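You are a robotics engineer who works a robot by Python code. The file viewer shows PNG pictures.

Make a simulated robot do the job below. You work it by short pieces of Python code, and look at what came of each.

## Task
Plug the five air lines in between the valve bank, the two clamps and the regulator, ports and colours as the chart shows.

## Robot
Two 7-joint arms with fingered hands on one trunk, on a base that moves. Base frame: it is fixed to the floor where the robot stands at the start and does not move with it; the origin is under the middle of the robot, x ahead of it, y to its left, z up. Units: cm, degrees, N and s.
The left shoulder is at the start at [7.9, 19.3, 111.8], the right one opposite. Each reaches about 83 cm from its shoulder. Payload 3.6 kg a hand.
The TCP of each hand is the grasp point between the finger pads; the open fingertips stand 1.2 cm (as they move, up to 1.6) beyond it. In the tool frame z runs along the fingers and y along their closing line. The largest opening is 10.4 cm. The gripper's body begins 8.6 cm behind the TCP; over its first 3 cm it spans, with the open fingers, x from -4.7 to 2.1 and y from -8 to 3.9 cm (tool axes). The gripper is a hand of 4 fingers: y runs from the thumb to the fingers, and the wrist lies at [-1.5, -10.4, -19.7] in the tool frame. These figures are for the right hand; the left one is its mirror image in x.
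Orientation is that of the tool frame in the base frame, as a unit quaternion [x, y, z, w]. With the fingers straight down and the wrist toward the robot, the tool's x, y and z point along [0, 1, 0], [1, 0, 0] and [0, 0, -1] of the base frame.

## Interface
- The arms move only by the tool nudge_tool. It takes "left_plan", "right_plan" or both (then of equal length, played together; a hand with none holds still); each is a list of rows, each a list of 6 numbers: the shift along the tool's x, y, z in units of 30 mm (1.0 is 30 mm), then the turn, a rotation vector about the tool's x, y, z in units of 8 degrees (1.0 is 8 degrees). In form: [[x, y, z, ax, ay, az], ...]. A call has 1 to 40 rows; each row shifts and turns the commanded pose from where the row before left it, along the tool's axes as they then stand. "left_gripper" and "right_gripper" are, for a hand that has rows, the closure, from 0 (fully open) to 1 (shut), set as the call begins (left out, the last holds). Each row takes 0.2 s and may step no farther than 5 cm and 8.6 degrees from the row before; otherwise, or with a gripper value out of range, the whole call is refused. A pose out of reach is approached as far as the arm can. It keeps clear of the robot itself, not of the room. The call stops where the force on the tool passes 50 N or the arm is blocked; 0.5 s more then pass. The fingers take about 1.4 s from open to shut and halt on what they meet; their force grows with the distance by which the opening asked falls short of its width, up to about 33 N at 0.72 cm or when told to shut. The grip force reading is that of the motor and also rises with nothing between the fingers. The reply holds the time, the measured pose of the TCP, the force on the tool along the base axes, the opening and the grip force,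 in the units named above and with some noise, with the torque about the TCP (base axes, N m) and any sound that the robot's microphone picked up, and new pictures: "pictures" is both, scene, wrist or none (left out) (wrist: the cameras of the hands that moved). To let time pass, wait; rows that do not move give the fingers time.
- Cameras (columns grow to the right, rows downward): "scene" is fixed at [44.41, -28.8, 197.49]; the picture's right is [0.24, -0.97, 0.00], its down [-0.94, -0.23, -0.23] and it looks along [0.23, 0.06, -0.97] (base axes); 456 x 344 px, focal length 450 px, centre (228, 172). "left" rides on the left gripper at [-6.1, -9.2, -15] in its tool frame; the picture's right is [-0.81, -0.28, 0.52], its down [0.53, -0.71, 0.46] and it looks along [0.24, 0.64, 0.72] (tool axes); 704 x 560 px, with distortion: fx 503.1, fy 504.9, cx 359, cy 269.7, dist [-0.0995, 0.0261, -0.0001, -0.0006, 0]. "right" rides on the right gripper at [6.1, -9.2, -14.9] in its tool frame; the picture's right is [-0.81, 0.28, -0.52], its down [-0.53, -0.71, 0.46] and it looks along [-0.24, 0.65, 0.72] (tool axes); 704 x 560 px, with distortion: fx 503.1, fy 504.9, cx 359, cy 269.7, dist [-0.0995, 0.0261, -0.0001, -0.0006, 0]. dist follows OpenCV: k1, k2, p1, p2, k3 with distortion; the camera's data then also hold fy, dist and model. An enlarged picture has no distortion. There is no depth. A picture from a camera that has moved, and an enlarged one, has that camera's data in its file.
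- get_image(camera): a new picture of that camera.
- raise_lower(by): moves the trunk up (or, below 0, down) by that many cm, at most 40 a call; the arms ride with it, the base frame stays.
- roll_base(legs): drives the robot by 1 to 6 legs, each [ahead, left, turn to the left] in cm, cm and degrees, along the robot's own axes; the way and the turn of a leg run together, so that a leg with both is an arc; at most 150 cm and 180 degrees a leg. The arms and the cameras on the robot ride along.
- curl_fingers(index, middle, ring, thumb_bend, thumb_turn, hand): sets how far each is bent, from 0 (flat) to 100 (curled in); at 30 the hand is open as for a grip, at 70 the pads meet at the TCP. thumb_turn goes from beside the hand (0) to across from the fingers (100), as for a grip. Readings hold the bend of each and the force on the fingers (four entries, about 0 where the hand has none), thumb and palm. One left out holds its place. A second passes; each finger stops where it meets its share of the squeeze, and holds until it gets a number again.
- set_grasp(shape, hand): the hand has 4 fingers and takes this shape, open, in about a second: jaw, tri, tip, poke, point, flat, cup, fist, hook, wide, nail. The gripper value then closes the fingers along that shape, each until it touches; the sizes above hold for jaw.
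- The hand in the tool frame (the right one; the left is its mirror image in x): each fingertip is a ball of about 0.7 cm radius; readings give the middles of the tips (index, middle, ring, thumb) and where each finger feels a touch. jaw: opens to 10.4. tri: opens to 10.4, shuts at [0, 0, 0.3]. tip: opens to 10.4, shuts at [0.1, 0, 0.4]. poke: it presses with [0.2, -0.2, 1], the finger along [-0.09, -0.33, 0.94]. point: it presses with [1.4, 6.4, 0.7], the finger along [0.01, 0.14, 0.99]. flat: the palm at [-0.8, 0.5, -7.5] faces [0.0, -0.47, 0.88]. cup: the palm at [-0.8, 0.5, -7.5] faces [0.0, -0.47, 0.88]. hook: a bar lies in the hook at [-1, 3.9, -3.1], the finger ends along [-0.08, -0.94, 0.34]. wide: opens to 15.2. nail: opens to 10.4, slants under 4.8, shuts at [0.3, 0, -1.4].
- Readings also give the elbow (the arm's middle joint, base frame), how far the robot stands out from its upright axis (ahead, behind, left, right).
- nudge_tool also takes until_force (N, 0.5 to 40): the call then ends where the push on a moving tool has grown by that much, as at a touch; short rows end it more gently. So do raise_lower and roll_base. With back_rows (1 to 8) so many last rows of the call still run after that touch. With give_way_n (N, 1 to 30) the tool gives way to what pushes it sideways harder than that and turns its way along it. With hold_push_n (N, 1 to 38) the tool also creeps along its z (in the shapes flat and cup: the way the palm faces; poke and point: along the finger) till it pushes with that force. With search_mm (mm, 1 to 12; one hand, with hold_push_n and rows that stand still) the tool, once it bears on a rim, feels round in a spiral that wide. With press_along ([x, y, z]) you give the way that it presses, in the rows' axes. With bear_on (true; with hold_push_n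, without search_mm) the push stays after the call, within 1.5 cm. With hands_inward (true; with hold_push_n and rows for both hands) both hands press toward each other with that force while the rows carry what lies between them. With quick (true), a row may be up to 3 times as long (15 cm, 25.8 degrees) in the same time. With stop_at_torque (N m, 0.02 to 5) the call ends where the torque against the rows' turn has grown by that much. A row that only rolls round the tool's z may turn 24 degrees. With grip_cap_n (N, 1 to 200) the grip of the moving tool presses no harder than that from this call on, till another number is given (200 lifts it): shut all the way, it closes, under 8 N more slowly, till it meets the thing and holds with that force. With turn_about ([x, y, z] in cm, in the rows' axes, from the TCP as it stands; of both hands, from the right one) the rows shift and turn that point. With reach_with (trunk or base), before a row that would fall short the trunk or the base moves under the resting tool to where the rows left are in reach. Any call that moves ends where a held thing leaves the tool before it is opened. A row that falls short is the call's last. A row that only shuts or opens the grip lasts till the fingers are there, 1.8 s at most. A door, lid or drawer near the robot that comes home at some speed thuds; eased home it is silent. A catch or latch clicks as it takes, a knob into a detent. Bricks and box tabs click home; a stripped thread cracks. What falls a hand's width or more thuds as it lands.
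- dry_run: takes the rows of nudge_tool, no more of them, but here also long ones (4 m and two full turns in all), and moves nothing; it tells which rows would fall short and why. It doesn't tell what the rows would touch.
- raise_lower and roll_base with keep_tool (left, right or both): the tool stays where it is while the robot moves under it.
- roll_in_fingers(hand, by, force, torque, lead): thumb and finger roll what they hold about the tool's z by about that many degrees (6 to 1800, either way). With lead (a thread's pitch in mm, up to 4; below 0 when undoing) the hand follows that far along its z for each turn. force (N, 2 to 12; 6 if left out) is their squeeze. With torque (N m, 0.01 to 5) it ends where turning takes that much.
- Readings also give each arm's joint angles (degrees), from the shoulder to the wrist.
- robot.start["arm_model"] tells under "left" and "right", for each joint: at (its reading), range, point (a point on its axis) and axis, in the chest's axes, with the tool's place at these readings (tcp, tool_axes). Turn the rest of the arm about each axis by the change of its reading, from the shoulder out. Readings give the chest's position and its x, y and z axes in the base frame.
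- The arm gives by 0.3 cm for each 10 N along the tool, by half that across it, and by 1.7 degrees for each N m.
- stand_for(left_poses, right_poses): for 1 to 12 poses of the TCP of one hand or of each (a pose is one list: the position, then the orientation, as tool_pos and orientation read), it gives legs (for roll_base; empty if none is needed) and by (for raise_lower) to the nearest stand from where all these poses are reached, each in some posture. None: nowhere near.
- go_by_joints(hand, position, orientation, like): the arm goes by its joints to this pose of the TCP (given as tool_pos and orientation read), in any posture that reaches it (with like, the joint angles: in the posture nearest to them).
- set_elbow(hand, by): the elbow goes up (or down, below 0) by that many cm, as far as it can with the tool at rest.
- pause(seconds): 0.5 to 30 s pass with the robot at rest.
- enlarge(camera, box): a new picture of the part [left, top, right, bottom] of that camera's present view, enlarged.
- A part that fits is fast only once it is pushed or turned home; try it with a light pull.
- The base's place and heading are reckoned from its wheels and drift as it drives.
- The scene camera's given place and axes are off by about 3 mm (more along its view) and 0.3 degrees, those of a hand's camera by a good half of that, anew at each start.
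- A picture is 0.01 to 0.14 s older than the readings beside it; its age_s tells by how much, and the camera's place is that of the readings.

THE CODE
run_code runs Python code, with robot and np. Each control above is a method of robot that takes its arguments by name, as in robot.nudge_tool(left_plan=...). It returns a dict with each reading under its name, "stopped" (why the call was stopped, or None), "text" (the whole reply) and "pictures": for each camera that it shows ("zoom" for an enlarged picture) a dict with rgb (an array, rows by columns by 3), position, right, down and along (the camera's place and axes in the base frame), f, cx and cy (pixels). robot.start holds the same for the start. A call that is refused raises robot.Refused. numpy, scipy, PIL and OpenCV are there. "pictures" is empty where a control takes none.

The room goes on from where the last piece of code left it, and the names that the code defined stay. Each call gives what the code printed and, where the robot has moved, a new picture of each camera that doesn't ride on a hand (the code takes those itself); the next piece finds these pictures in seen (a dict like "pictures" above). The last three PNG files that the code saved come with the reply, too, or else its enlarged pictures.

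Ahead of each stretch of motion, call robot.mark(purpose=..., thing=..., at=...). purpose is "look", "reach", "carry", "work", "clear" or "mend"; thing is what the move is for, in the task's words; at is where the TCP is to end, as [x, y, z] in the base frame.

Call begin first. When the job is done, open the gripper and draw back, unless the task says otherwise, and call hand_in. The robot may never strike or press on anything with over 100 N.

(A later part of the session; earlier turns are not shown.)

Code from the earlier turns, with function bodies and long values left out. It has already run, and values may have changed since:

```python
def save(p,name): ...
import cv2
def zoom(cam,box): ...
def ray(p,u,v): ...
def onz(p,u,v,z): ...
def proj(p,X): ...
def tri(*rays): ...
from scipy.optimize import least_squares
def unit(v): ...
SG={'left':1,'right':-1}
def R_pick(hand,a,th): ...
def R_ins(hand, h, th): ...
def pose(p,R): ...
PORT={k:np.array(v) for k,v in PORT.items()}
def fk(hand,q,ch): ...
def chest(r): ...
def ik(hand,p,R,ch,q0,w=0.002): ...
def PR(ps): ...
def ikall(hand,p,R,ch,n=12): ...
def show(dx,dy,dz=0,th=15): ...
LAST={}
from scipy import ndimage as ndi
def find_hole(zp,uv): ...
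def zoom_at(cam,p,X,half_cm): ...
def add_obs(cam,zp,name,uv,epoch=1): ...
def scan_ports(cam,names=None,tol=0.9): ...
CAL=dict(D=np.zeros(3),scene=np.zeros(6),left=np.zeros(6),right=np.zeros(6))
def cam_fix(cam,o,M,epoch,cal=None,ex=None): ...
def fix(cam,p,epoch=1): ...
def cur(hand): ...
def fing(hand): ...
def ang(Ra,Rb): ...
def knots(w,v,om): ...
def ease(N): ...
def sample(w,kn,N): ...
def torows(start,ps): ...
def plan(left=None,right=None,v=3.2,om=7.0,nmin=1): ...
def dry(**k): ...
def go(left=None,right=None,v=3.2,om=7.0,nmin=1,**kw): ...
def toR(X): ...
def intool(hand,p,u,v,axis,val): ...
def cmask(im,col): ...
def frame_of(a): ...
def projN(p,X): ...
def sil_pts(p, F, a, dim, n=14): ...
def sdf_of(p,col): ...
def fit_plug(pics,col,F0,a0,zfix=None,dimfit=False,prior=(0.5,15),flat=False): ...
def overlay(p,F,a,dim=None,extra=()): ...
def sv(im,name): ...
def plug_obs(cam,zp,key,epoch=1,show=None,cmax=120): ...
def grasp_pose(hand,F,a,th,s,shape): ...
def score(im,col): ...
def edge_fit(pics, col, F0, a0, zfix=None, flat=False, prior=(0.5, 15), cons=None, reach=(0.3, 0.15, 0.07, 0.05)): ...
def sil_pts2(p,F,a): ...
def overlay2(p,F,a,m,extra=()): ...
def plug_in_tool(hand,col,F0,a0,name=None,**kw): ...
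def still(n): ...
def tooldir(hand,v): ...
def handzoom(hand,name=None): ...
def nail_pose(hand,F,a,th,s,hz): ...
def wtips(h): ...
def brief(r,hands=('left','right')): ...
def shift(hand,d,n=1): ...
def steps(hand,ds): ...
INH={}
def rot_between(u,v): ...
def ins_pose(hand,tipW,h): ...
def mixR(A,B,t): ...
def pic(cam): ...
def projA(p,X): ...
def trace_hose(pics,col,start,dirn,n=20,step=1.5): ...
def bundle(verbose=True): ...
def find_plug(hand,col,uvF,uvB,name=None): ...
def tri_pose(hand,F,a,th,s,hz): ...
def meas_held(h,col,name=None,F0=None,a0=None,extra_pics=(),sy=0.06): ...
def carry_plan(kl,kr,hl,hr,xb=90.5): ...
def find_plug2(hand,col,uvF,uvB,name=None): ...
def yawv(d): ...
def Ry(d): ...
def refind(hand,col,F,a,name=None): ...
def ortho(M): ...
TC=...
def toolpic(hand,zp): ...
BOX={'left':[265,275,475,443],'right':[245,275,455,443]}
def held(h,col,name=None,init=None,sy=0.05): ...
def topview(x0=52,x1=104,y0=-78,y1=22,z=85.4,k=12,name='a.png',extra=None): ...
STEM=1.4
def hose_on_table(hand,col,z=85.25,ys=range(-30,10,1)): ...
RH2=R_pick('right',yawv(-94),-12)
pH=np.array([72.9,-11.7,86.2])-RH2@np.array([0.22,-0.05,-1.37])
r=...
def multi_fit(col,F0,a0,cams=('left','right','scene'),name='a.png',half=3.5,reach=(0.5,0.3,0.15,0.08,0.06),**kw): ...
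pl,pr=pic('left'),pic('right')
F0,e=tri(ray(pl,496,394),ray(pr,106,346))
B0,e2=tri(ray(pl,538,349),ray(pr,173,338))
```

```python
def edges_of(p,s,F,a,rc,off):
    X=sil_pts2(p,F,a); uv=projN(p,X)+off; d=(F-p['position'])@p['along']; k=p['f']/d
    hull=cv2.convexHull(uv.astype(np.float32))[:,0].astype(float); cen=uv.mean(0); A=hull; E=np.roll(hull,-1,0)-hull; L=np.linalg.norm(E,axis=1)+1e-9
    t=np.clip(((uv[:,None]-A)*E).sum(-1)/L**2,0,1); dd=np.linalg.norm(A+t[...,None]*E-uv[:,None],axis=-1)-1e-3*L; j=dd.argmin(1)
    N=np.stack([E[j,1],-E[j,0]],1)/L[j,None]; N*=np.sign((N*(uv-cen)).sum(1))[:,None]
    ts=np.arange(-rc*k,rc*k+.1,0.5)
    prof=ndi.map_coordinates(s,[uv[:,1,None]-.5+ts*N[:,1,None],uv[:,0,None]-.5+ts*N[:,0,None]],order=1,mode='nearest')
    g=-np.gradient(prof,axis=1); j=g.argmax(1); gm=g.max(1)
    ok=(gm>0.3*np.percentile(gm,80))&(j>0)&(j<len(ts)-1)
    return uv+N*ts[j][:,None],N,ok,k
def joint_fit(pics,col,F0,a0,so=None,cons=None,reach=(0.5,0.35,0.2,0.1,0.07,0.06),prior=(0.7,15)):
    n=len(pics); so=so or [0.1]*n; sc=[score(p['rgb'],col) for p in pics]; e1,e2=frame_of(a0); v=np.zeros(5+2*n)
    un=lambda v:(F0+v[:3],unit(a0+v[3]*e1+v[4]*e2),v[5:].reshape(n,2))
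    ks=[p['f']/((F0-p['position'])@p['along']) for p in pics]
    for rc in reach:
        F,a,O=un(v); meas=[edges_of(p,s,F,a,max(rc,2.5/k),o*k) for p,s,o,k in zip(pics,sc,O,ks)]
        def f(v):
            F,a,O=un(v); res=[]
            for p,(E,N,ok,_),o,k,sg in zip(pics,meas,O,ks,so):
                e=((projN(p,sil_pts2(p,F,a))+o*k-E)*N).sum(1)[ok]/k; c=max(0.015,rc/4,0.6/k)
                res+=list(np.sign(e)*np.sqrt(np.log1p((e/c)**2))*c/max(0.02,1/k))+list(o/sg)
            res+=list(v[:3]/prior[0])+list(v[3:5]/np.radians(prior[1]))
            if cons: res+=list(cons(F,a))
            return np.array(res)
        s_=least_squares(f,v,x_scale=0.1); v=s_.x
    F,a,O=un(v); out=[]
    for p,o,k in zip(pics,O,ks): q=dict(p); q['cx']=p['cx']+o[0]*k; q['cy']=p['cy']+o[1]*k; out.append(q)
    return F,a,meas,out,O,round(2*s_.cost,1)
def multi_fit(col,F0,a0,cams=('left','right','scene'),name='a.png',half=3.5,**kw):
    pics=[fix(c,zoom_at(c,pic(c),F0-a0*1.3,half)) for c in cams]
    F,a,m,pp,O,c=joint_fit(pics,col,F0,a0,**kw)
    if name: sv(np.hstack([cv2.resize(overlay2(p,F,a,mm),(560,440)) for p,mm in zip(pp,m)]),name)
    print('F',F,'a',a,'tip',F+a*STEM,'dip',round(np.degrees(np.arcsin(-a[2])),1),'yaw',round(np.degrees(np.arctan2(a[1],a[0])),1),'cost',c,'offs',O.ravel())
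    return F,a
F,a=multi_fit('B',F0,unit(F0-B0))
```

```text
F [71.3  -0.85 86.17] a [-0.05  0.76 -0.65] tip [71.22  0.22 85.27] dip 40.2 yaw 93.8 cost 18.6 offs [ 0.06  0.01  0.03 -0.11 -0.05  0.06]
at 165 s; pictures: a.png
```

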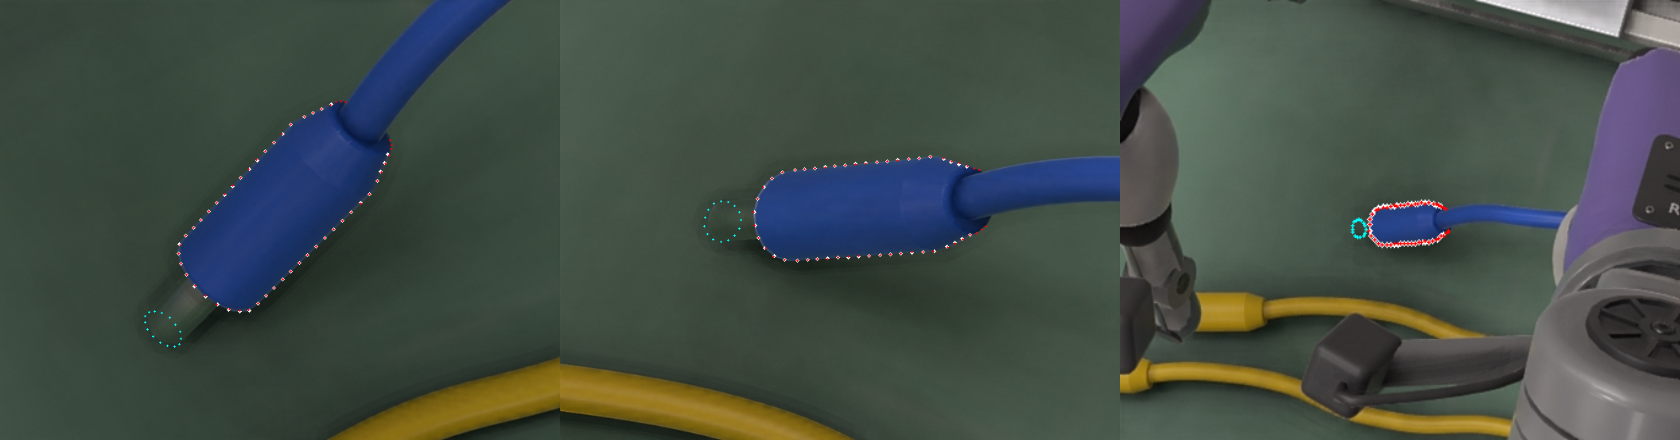

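```python
def air_pose(hand,F,a,the=13,s=1.55,zg=0.1):
    dip=np.degrees(np.arcsin(-a[2])); R=R_pick(hand,a,the-dip); G=F-a*s
    return G-R@np.array([0,-0.03,zg]),R
g=air_pose('left',F,a); print(g[0])
robot.mark(purpose='reach',thing='left plug of the blue air line',at=[float(x) for x in g[0]])
r=go(left=[(g[0]-g[1][:,2]*4.5,g[1]),g],v=1.0,om=4,left_gripper=0.73,until_force=5); fing('left'); wtips('left')
F,a=multi_fit('B',F,a,cams=('left','right'),cons=lambda F,a:[((F+a*STEM)[2]-85.25)/0.05]); P,R=cur('left'); print(R.T@(F-P),R.T@a)
zp=toolpic('left',zoom('left',BOX['left']))
```

```text
[71.4  -1.98 87.26]
stopped: None t 168.8 []
  left [71.26, -2.07, 87.19] [0.663, 0.711, -0.161, 0.173] F [0.8, 0.2, 0.0]  T [0.01, 0.02, 0.01] open 2.88 grip 0.1 q [67.3, 71.6, -66.3, 107.0, 58.7, -29.9, 56.4] elb [36.21, 21.2, 112.9]
   left err [-0.14 -0.09 -0.07] 0.22 rows 12
  left bend [59.0, 59.0, 95.0, 59.0, 100.0] tips [[-0.85, 2.2, 0.39], [0.98, 2.19, 0.37], [2.48, -0.74, -5.46], [0.03, -2.23, 0.36]] ff [0.1, 0.1, 0.0, 0.0, 0.1, 0.0] {}
  left index [73.52 -2.85 87.23] thumb [69.05 -2.36 86.86] touch []
F [71.28 -0.85 86.17] a [-0.06  0.76 -0.64] tip [71.21  0.22 85.27] dip 40.0 yaw 94.1 cost 15.7 offs [ 0.04  0.04  0.01 -0.12]
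[1.55 0.11 0.34] [ 0.98 -0.    0.22]
at 169 s; pictures: scene, a.png
```

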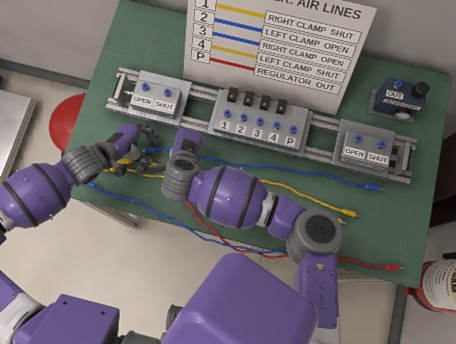

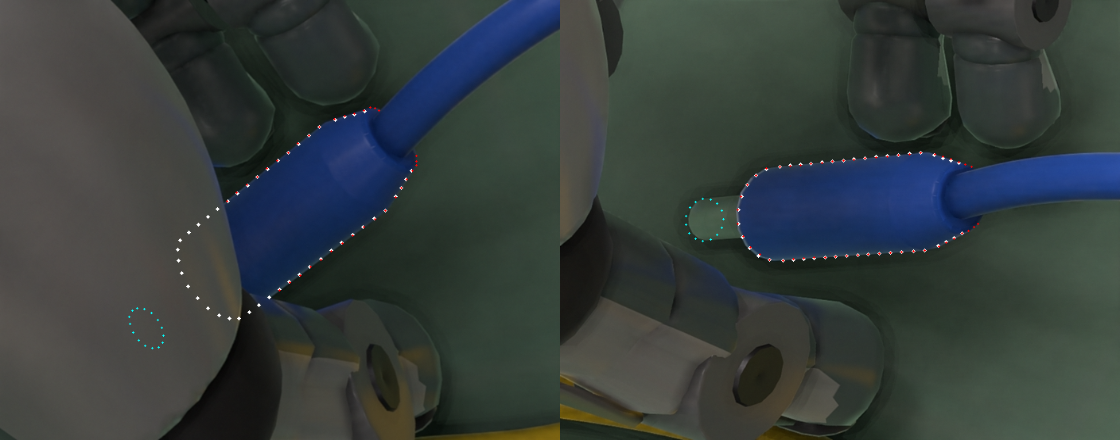

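```python
r=robot.nudge_tool(left_plan=still(8),left_gripper=1.0,grip_cap_n=12); brief(r,('left',)); fing('left')
held('left','B','left.png',init=([1.55,-0.1,0.35],[0.975,-0.03,0.22]))
P,R=cur('left'); F,a=multi_fit('B',P+R@INH['left'][0],R@INH['left'][1],cams=('left','right')); print(R.T@(F-P),R.T@a)
```

```text
stopped: None t 171.8 []
  left [71.26, -2.05, 87.2] [0.662, 0.711, -0.16, 0.172] F [0.7, 0.2, 0.2] [0.15, 0.03, 0.1] T [-0.01, 0.02, -0.02] open 0.17 grip 12.0 q [67.3, 71.6, -66.2, 107.0, 58.7, -29.9, 56.4] elb [36.45, 21.38, 112.73]
  left bend [71.0, 72.0, 100.0, 69.0, 100.0] tips [[-0.79, 0.42, 0.28], [0.85, 0.38, 0.21], [2.51, -0.37, -6.58], [0.01, -0.42, 0.14]] ff [1.9, 0.0, 0.0, 0.1, 0.0, 0.0] {'left_touch': [[-0.95, 0.66, -1.39], None, None, None]}
   left cost 23.2 s 1.72 G [ 0.   -0.02  0.28] theta 6.9 side -5.5 back px [451.6 238.2]
F [70.36 -0.87 86.63] a [-0.22  0.7  -0.68] tip [70.05  0.11 85.68] dip 42.6 yaw 107.3 cost 46.1 offs [-0.15  0.12  0.19 -0.02]
[ 1.37 -0.82 -0.06] [ 0.95 -0.17  0.28]
at 172 s; pictures: scene, left.png, a.png
```

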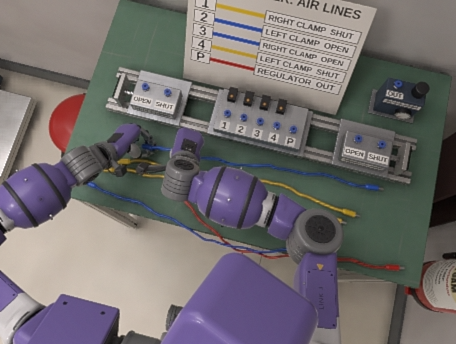

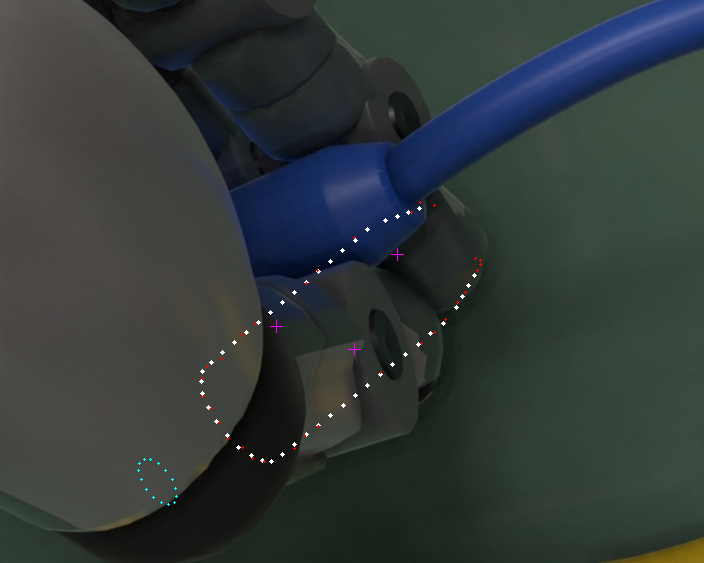

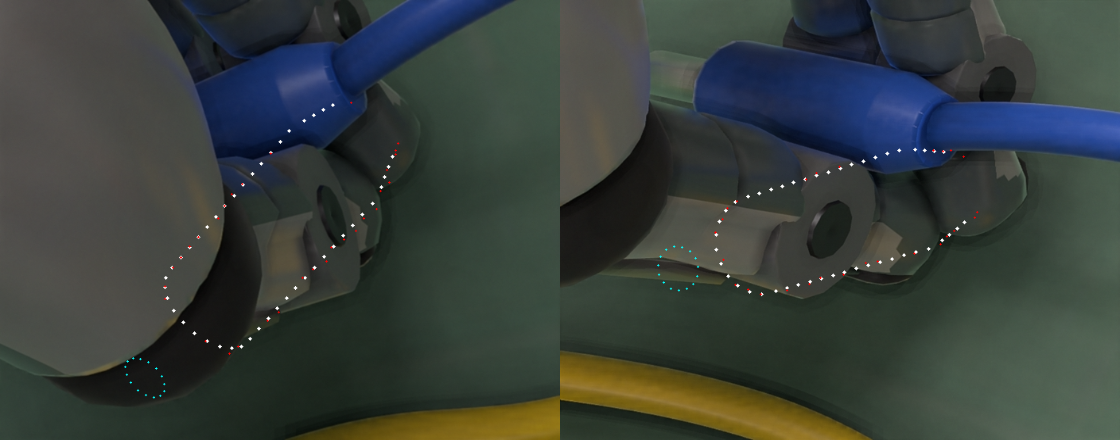

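```python
robot.mark(purpose='mend',thing='left end of the blue air line: grip its hose just behind the plug',at=[71.5,-4.7,89.2])
r=robot.nudge_tool(left_plan=still(3),left_gripper=0.70,pictures='wrist'); brief(r); fing('left'); fing('right')
save(r['pictures']['left'],'left.png'); save(pic('right'),'right.png')
F,a=multi_fit('B',np.array([71.3,-0.85,86.17]),unit([-0.05,0.76,-0.65]),cams=('left','right'),cons=lambda F,a:[((F+a*STEM)[2]-85.25)/0.1],reach=(0.8,0.5,0.35,0.2,0.1,0.07,0.06))
```

```text
stopped: None t 173.8 []
  left [71.25, -2.04, 87.2] [0.663, 0.711, -0.16, 0.173] F [-0.2, -0.8, 0.3] [-0.17, -0.18, -0.17] T [-0.01, -0.01, 0.0] open 3.09 grip 0.1 q [67.3, 71.6, -66.2, 107.0, 58.7, -29.9, 56.4] elb [36.45, 21.38, 112.73]
  right [72.13, -9.76, 90.05] [0.725, 0.68, 0.081, -0.074] F [-0.1, -0.2, -0.2] [-0.22, 0.12, -0.28] T [-0.01, -0.02, -0.04] open 0.01 grip 3.6 q [93.3, -0.2, -88.2, 84.8, 31.6, -78.8, 96.4] elb [55.84, -43.51, 110.22]
  left bend [58.0, 58.0, 95.0, 58.0, 100.0] tips [[-0.93, 2.28, 0.3], [0.96, 2.27, 0.41], [2.54, -0.71, -5.55], [-0.04, -2.27, 0.31]] ff [0.0, 0.0, 0.0, 0.1, 0.0, 0.0] {}
  right bend [76.0, 98.0, 100.0, 50.0, 100.0] tips [[0.52, 0.39, -1.37], [-0.86, -0.37, -5.41], [-2.49, -0.62, -6.19], [0.37, -1.27, -1.4]] ff [0.0, 0.0, 0.0, 0.0, 0.0, 0.0] {}
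F [71.27 -0.81 86.24] a [-0.06  0.78 -0.62] tip [71.18  0.29 85.37] dip 38.5 yaw 94.5 cost 15.2 offs [ 0.02  0.01  0.01 -0.1 ]
at 174 s; pictures: scene, left.png, right.png, a.png
```

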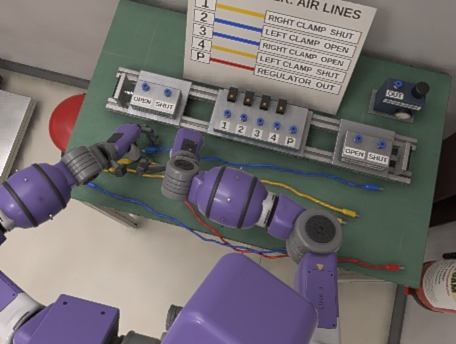

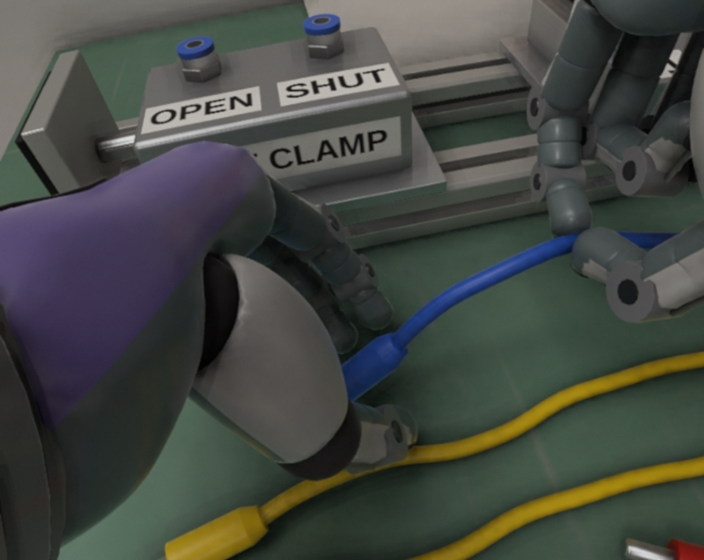

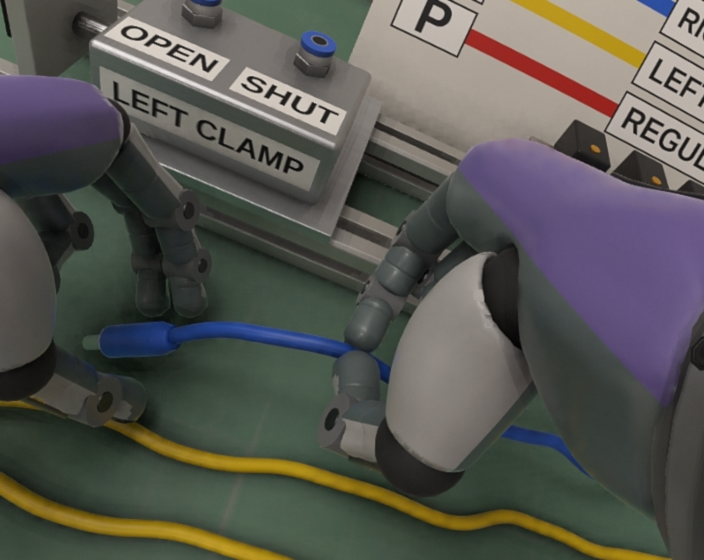

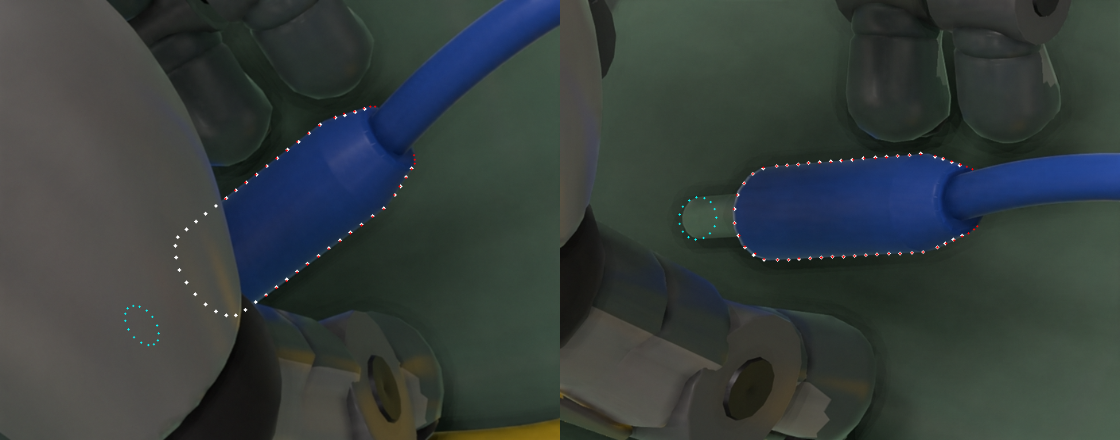

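```python
def hose_near(col,F,a,cams=('left','right'),n=6,step=0.8):
    pics=[fix(c,zoom_at(c,pic(c),F-a*5,5)) for c in cams]
    # use mask centre lines; allow for each camera's offset at the plug
    F2,a2,m,pp,O,c=joint_fit(pics,col,F,a,reach=(0.25,0.15,0.1,0.07),prior=(0.1,5))
    HP=trace_hose(pp,col,F2-a2*3.24,-a2,n=n,step=step)
    ims=[]
    for p in pp:
        im=p['rgb'].copy()
        for u,v in projN(p,HP): cv2.circle(im,(int(u),int(v)),3,(255,255,255),-1)
        ims.append(cv2.resize(im,(560,440)))
    sv(np.hstack(ims),'b.png'); return HP
HP=hose_near('B',F,a); print(HP)
d=unit(HP[0]*.3+HP[1]*.7-HP[3]); G=HP[1]+(HP[2]-HP[1])*0.85; print(d,G,np.degrees(np.arcsin(-d[2])))
Rg=R_pick('left',d,-np.degrees(np.arcsin(-d[2]))); pg=G-Rg@np.array([0,-0.03,0.33]); print(pg)
dry(left=[(pg,Rg)],v=1,om=4)
```

```text
[[71.46 -3.33 88.32]
 [71.6  -3.87 88.89]
 [71.68 -4.46 89.43]
 [71.67 -5.07 89.95]
 [71.6  -5.7  90.43]
 [71.5  -6.37 90.87]
 [71.41 -7.05 91.28]]
[-0.06  0.74 -0.67] [71.66 -4.37 89.35] 42.073598950628245
[71.67 -4.15 89.59]
7 rows: every row is in reach
left fingertips at the last pose, as now bent (base frame): [[74.2, -5.0, 89.9], [74.0, -3.7, 88.7], [70.6, 1.2, 92.0], [69.5, -4.6, 89.4]]
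at 174 s; pictures: scene, b.png
```

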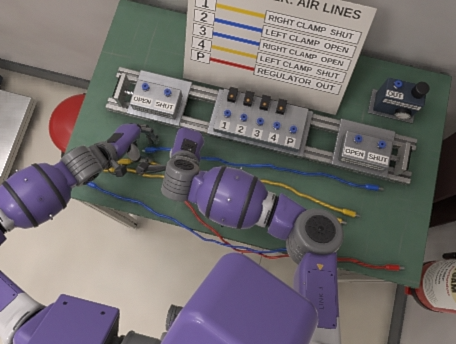

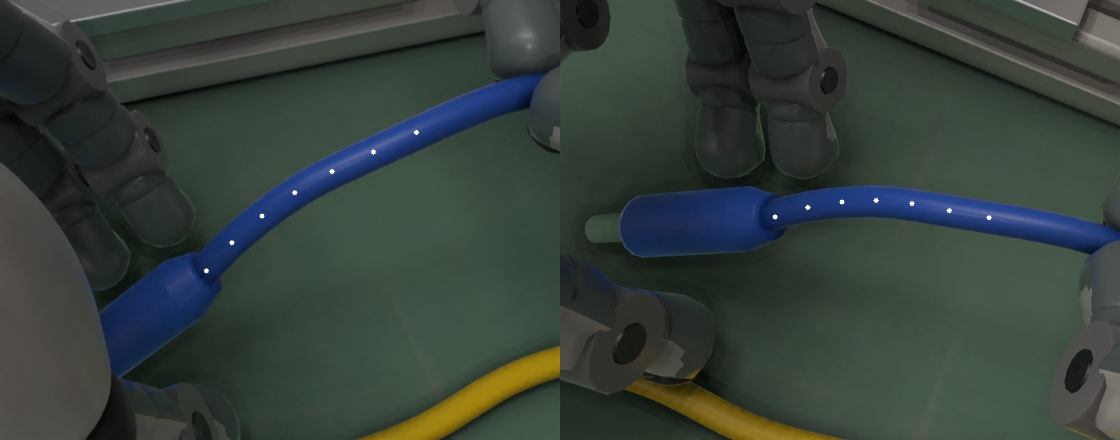

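```python
r=go(left=[(pg,Rg)],v=1,om=4,left_gripper=0.78,until_force=5); fing('left')
z0=[zoom_at(c,pic(c),G,4.5) for c in('left','right')]
r=robot.nudge_tool(left_plan=still(8),left_gripper=1.0,grip_cap_n=8); brief(r); fing('left'); fing('right')
z1=[zoom_at(c,pic(c),G,4.5) for c in('left','right')]
sv(np.hstack([p['rgb'] for p in z0]),'a.png'); sv(np.hstack([p['rgb'] for p in z1]),'b.png')
```

```text
stopped: None t 175.8 []
  left [71.82, -4.24, 89.68] [0.632, 0.687, -0.243, 0.263] F [-0.5, -0.1, 0.3]  T [-0.02, 0.01, 0.0] open 2.22 grip 0.1 q [66.5, 72.5, -66.3, 104.6, 81.7, -19.0, 43.5] elb [35.87, 21.03, 113.03]
   left err [ 0.15 -0.09  0.09] 0.21 rows 7
  left bend [61.0, 62.0, 95.0, 62.0, 100.0] tips [[-0.86, 1.89, 0.4], [0.96, 1.79, 0.3], [2.57, -0.73, -5.59], [-0.02, -1.95, 0.32]] ff [0.0, 0.1, 0.1, 0.0, 0.0, 0.1] {}
stopped: None t 178.6 []
  left [71.83, -4.21, 89.68] [0.631, 0.688, -0.242, 0.263] F [0.8, 2.3, 0.4] [-0.07, 1.69, -0.16] T [0.02, -0.01, 0.04] open 0.0 grip 7.9 q [66.5, 72.5, -66.3, 104.6, 81.8, -19.0, 43.4] elb [35.87, 21.03, 113.03]
  right [72.07, -9.79, 90.14] [0.725, 0.68, 0.081, -0.075] F [0.3, -3.7, 0.6] [0.0, -1.61, 0.11] T [0.02, -0.01, 0.02] open 0.01 grip 8.2 q [93.3, -0.1, -88.2, 84.9, 31.6, -78.8, 96.3] elb [56.04, -43.38, 110.15]
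  left bend [67.0, 70.0, 100.0, 70.0, 100.0] tips [[-0.91, 0.39, 0.34], [0.92, 0.37, 0.59], [2.49, -0.38, -6.43], [-0.07, -1.24, 0.52]] ff [0.0, 0.1, 0.0, 0.1, 0.1, 0.0] {}
  right bend [76.0, 100.0, 100.0, 50.0, 100.0] tips [[0.41, 0.35, -1.21], [-0.8, -0.28, -5.81], [-2.57, -0.38, -6.51], [0.27, -1.21, -1.46]] ff [0.0, 0.0, 0.0, 0.1, 0.0, 0.0] {}
at 179 s; pictures: scene, a.png, b.png
```

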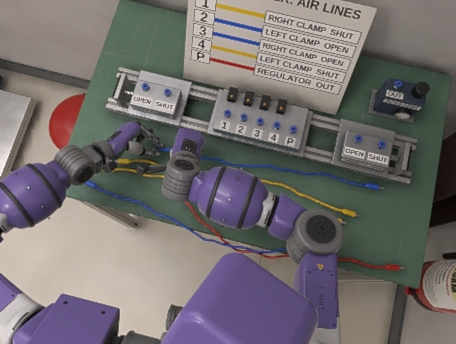

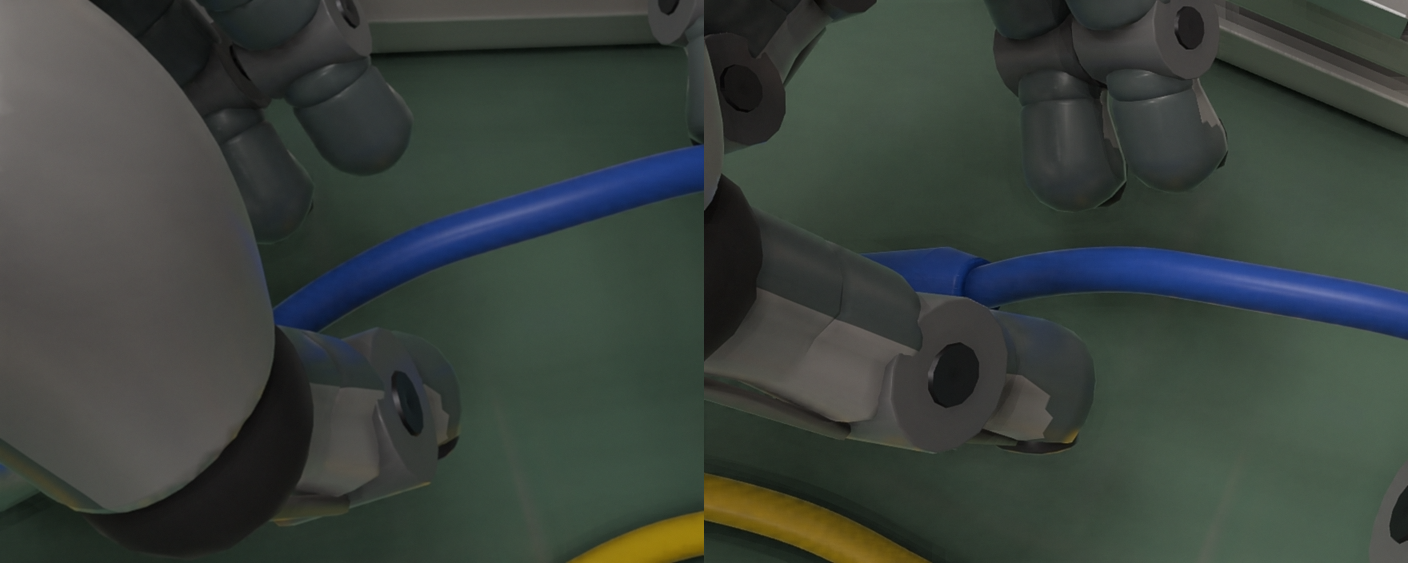

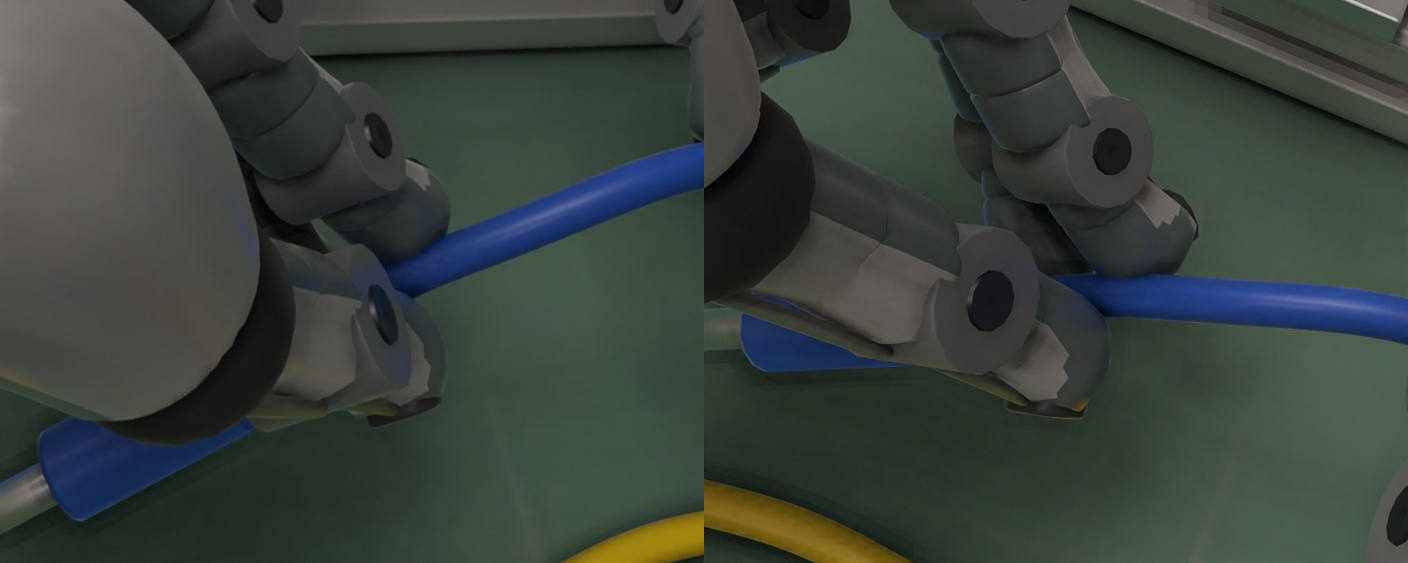

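```python
robot.mark(purpose='clear',thing='hose of the blue air line (right hand lets go)',at=[71,-14,96])
r=robot.nudge_tool(right_plan=still(2)+steps('right',[(0,-.3,.8),(-.2,-.9,1.4),(-.3,-1.2,1.5),(-.2,-.8,1.0)]),right_gripper=0.72); brief(r); fing('left')
pl,pr=pic('left'),pic('right'); save(pl,'left.png'); save(pr,'right.png'); save(zoom('scene',[100,110,200,185]),'a.png')
```

```text
stopped: None t 180.9 []
  left [71.83, -4.26, 89.66] [0.632, 0.688, -0.242, 0.261] F [-0.2, -0.3, 0.3]  T [0.01, -0.01, -0.02] open 0.0 grip 8.0 q [66.5, 72.5, -66.3, 104.6, 81.5, -19.0, 43.6] elb [35.87, 21.03, 113.03]
  right [71.36, -13.04, 95.02] [0.725, 0.68, 0.082, -0.074] F [-0.7, -0.2, 0.3]  T [0.02, 0.0, -0.04] open 2.89 grip 0.1 q [96.4, 6.2, -83.9, 95.8, 35.2, -85.2, 95.3] elb [56.56, -46.64, 111.85]
  left bend [67.0, 70.0, 100.0, 70.0, 100.0] tips [[-0.91, 0.39, 0.34], [0.92, 0.37, 0.59], [2.58, -0.41, -6.56], [-0.07, -1.24, 0.52]] ff [0.1, 0.0, 0.0, 0.0, 0.0, 0.0] {}
at 181 s; pictures: scene, left.png, right.png, a.png
```

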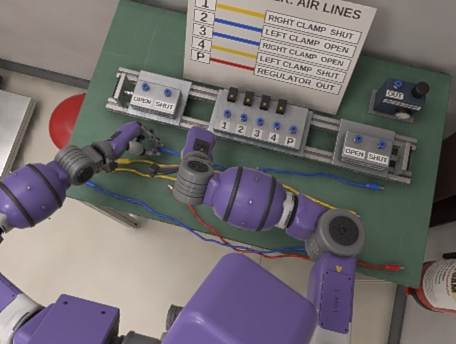

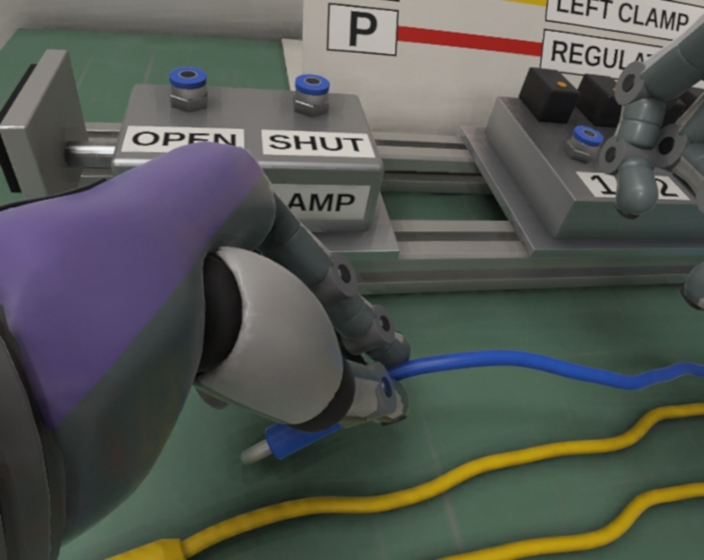

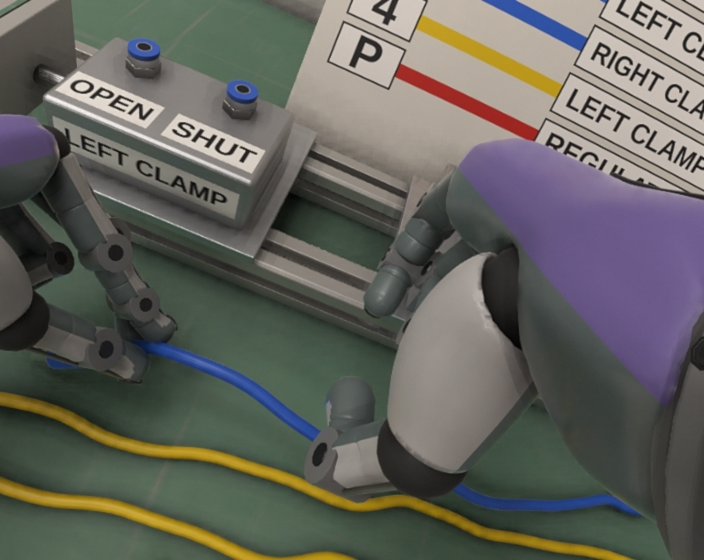

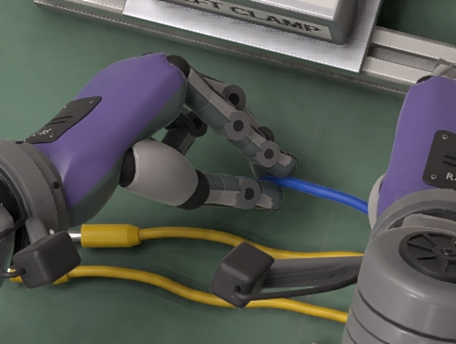

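```python
BOX2={'left':[190,340,400,508],'right':[310,340,520,508]}
def held2(h,col,name=None,init=None,sB=0.3):
    zp=toolpic(h,zoom(h,BOX2[h])); F0,a0=init or INH[h]; T=np.array(LAST[h+'_fingertips'])
    Bp=np.array([1.5*SG[h],T[1][1]-1.15,0.45])
    F,a,m,pp,O,c=joint_fit([zp],col,np.array(F0,float),unit(a0),so=[0.01],cons=lambda F,a:(F-a*3.24-Bp)/sB,reach=(0.6,0.4,0.25,0.12,0.07,0.05))
    if name: sv(overlay2(zp,F,a,m[0],extra=T),name)
    INH[h]=(F,a); print('  ',h,'cost',c,'F',F,'B',F-a*3.24,'tip',F+a*STEM,'theta',round(np.degrees(np.arctan2(a[2],abs(a[0]))),1),'side',round(np.degrees(np.arcsin(a[1])),1))
def guess_from_px(h,uvF,B):
    p=toolpic(h,robot.get_image(camera=h)['pictures'][h]); o,d=ray(p,*uvF); B=np.array(B,float)
    t0=(B-o)@d; dd=np.linalg.norm(o+d*t0-B); s=np.sqrt(max(3.24**2-dd**2,0)); print('dist',dd)
    return [(o+d*(t0+k*s),unit(o+d*(t0+k*s)-B)) for k in(1,-1)]
for g in guess_from_px('left',(274,444),[1.5,-0.8,0.45]): print(g); held2('left','B','a.png' if g[1][2]>0 else 'b.png',init=g)
```

```text
dist 2.8033737758045794
(array([ 4.73, -0.64,  0.24]), array([ 1.  ,  0.05, -0.07]))
   left cost 2.0 F [ 4.59 -0.68  0.13] B [ 1.38 -0.53  0.55] tip [ 5.98 -0.74 -0.05] theta -7.5 side -2.6
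(array([ 3.  , -1.97, -2.17]), array([ 0.46, -0.36, -0.81]))
   left cost 3.0 F [ 3.2  -1.69 -1.87] B [ 1.25 -0.58  0.46] tip [ 4.05 -2.17 -2.88] theta -50.1 side -20.0
at 181 s; pictures: b.png
```

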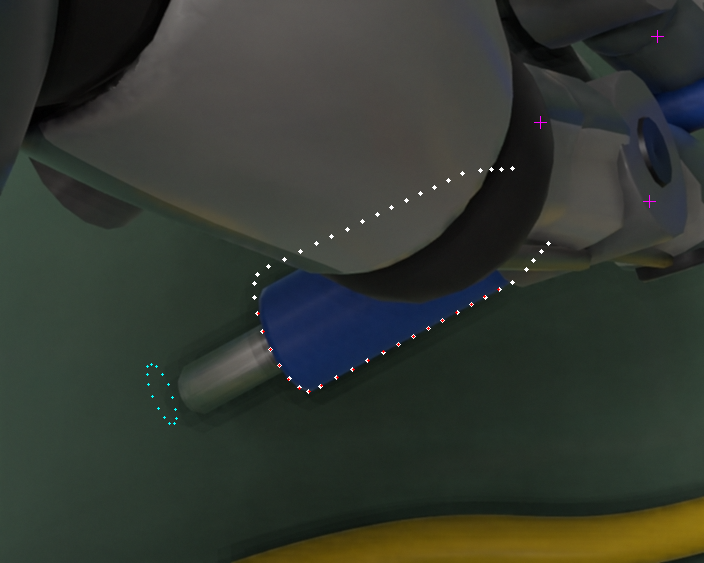

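```python
held2('left','B','a.png',init=(np.array([4.73,-0.64,0.24]),np.array([1,0.05,-0.07])))
eL=ins_pose('left',PORT['3']+[0,0,2.5],45); print(eL[0])
PLc,RLc=cur('left'); PRc,RRc=cur('right')
RV=R_pick('right',yawv(-90+28),-18); pV=np.array([73,-52,104.])
o,M=cam_fix('right',*TC['right'],1); pv=dict(position=pV+RV@o,right=RV@M[:,0],down=RV@M[:,1],along=RV@M[:,2],f=503,cx=359,cy=270); print(proj(pv,PORT['3']),pv['position'])
wl=[(PLc+[0,-1,5],mixR(RLc,eL[1],.15)),(np.array([75,-13,103.]),mixR(RLc,eL[1],.6)),(np.array([81,-25,104.]),eL[1]),eL]
wr=[(PRc+[-1,-10,5],RRc),(np.array([70,-38,104.]),mixR(RRc,RV,.5)),(pV,RV)]
dry(left=wl,right=wr,v=2.4,om=5)
```

```text
left cost 2.3 F [ 4.6  -0.68  0.14] B [ 1.39 -0.53  0.55] tip [ 5.99 -0.74 -0.03] theta -7.2 side -2.5
[ 83.43 -26.8  101.14]
[202.85 138.15] [ 64.11 -55.35 120.19]
21 rows: every row is in reach
left fingertips at the last pose, as now bent (base frame): [[83.9, -26.6, 102.2], [84.3, -26.9, 100.4], [78.9, -22.5, 97.9], [83.0, -27.9, 101.2]]
right fingertips at the last pose, as now bent (base frame): [[74.9, -51.1, 105.2], [73.6, -54.1, 108.3], [74.2, -55.8, 108.4], [71.1, -53.2, 105.4]]
at 181 s; pictures: scene, a.png
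```

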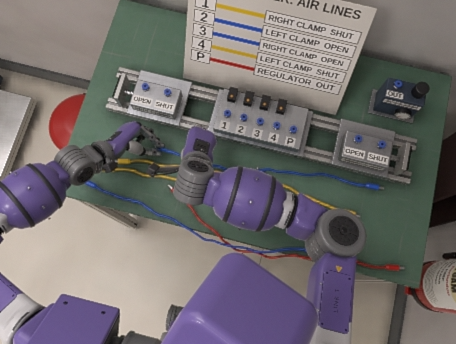

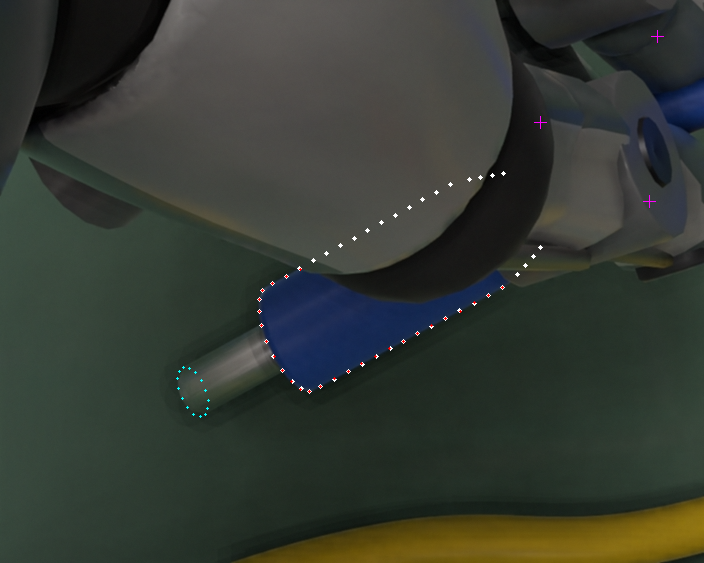

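```python
robot.mark(purpose='carry',thing='left plug of the blue air line to port 3',at=[float(x) for x in eL[0]])
r=go(left=wl,right=wr,v=2.4,om=5,left_gripper=1.0,pictures='wrist'); fing('left')
save(r['pictures']['left'],'left.png'); save(r['pictures']['right'],'right.png')
held2('left','B','a.png')
```

```text
stopped: None t 185.6 []
  left [83.46, -26.58, 101.34] [0.265, 0.604, -0.274, 0.699] F [0.6, 0.7, -1.0]  T [0.0, -0.01, -0.03] open 0.0 grip 7.6 q [34.6, -7.9, -15.1, 94.7, -42.5, -11.9, 128.6] elb [35.06, -12.81, 91.3]
  right [73.05, -51.94, 103.95] [0.513, 0.844, 0.079, -0.134] F [-0.2, 0.4, 0.2]  T [-0.01, -0.02, -0.02] open 2.89 grip 0.0 q [94.9, 67.2, -62.8, 97.3, 99.7, -62.9, 3.7] elb [40.64, -73.83, 117.61]
   left err [0.03 0.22 0.2 ] 0.39 rows 21
   right err [ 0.05  0.06 -0.05] 0.6 rows 21
  left bend [67.0, 70.0, 100.0, 70.0, 100.0] tips [[-0.91, 0.39, 0.34], [0.92, 0.37, 0.59], [2.58, -0.41, -6.56], [-0.07, -1.24, 0.52]] ff [0.0, 0.0, 0.1, 0.1, 0.0, 0.0] {}
   left cost 2.6 F [ 4.69 -0.61  0.28] B [ 1.46 -0.5   0.48] tip [ 6.09 -0.66  0.2 ] theta -3.4 side -1.9
at 186 s; pictures: scene, left.png, right.png, a.png
```

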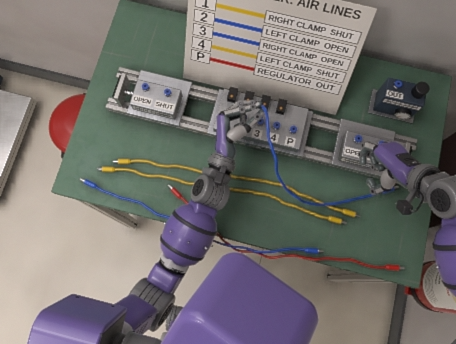

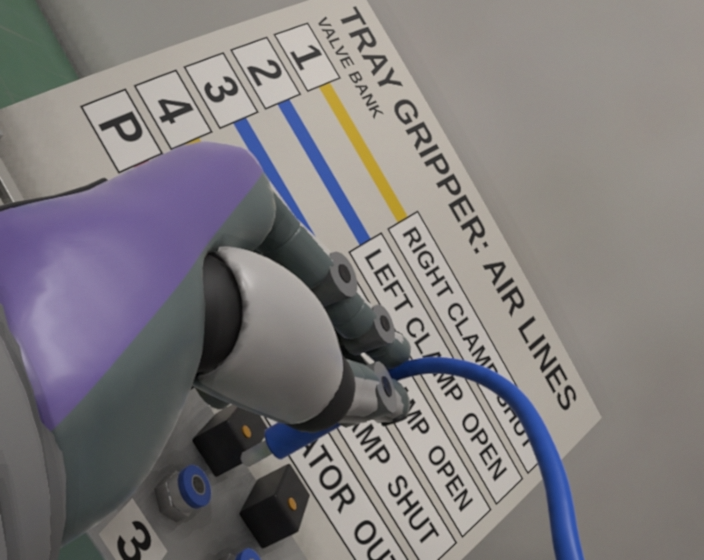

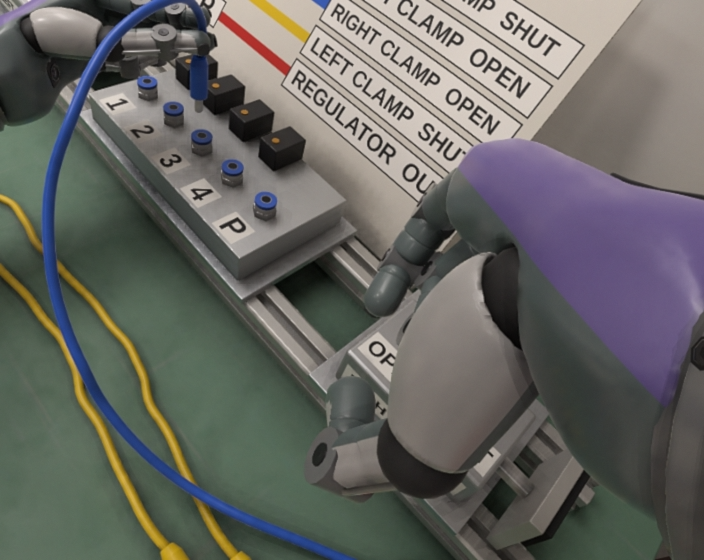

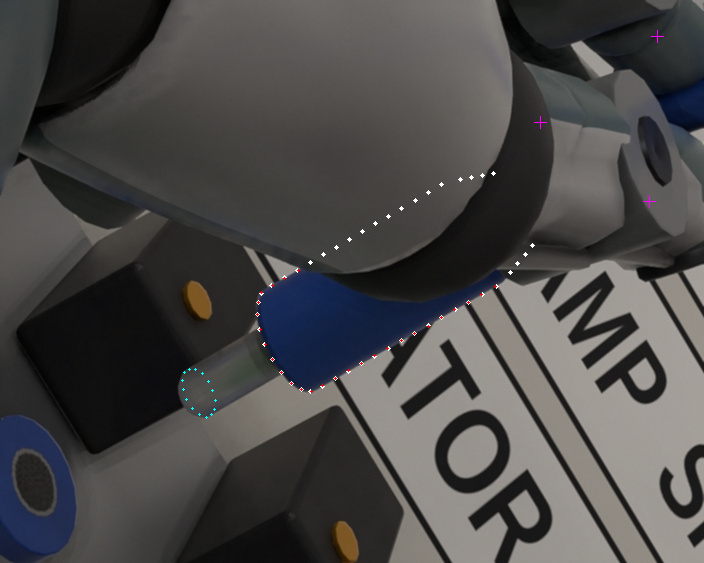

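```python
import inspect
pL=pic('left'); pR=pic('right'); pS=pic('scene')
from PIL import Image
Image.fromarray(pL['rgb']).save('/tmp/a_L.png'); Image.fromarray(pR['rgb']).save('/tmp/a_R.png'); Image.fromarray(pS['rgb']).resize((912,688)).save('/tmp/a_S.png')
print(INH, CAL)
```

```text
{'left': (array([ 4.69, -0.61,  0.28]), array([ 1.  , -0.03, -0.06])), 'right': (array([-1.66, -0.43,  1.09]), array([-0.95, -0.22,  0.21]))} {'D': array([ 0.21, -0.32,  0.02]), 'scene': array([ 0.09,  0.05, -0.49,  0.03, -0.14,  0.08]), 'left': array([ 0.02, -0.16,  0.05, -0.17, -0.03, -0.  ]), 'right': array([-0.07,  0.1 , -0.24,  0.12, -0.05, -0.01])}
at 186 s; pictures: a_L.png, a_R.png, a_S.png
```

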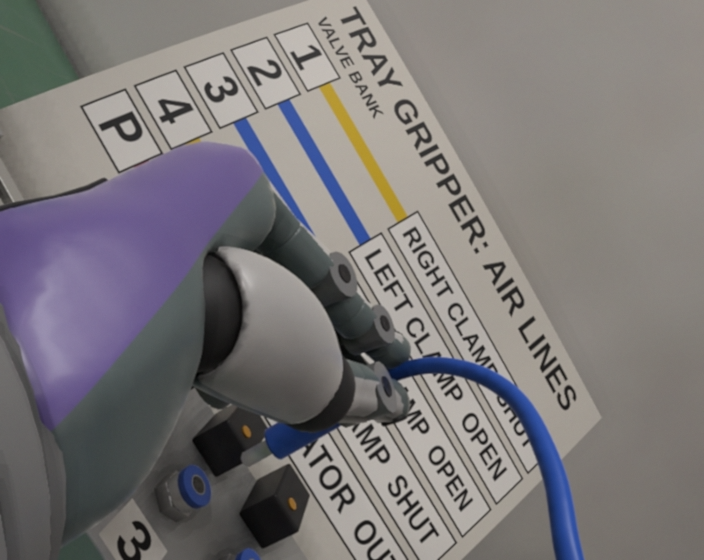

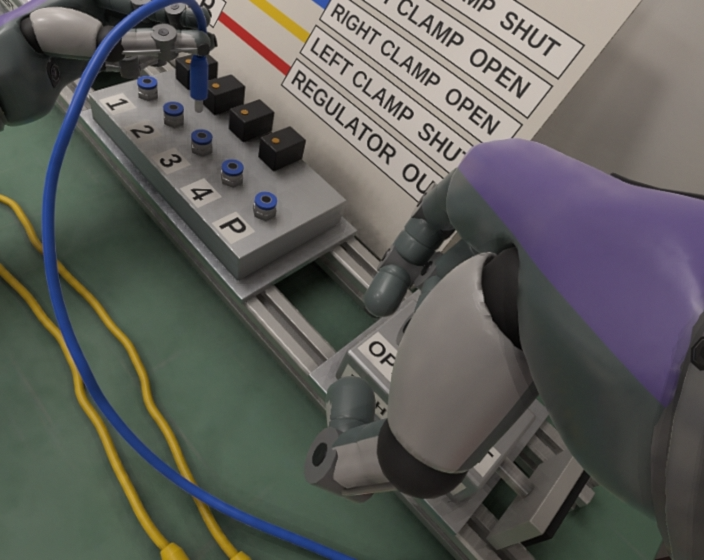

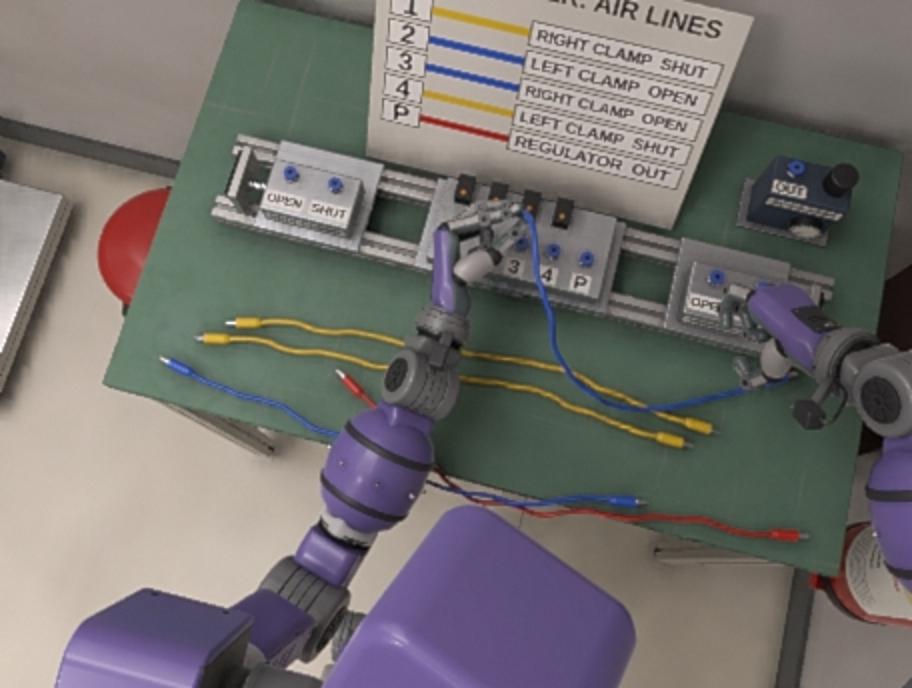

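```python
print(PORT)
X=np.array(PORT[3] if 3 in PORT else PORT['3'],float)
zL=zoom_at('left',pL,X+[0,0,1.8],3.5); zR=zoom_at('right',pR,X+[0,0,1.8],3.5)
print(type(zL), zL.keys() if isinstance(zL,dict) else None)
print(zL['rgb'].shape, zL['f'], zL['cx'], zL['cy'], zR['f'])
print(proj(zL,X), proj(zR,X))
Image.fromarray(zL['rgb']).save('/tmp/b_L.png'); Image.fromarray(zR['rgb']).save('/tmp/b_R.png')
```

```text
{'1': array([ 83.74, -19.24,  92.67]), '2': array([ 83.67, -23.44,  92.67]), '3': array([ 83.6 , -27.65,  92.67]), '4': array([ 83.53, -31.84,  92.67]), 'P': array([ 83.46, -36.04,  92.67]), 'LO': array([85.31,  2.27, 93.88]), 'LS': array([85.21, -3.54, 93.88]), 'RO': array([ 84.4 , -51.76,  93.87]), 'RS': array([ 84.29, -57.55,  93.88]), 'REG': array([ 99.57, -58.28,  96.27])}
<class 'dict'> dict_keys(['position', 'right', 'down', 'along', 'f', 'cx', 'cy', 'age_s', 'rgb'])
(563, 704, 3) 1810.1 844.1 -459.7 2852.3
[225.67 339.98] [346.75 389.24]
at 186 s; pictures: b_L.png, b_R.png
```

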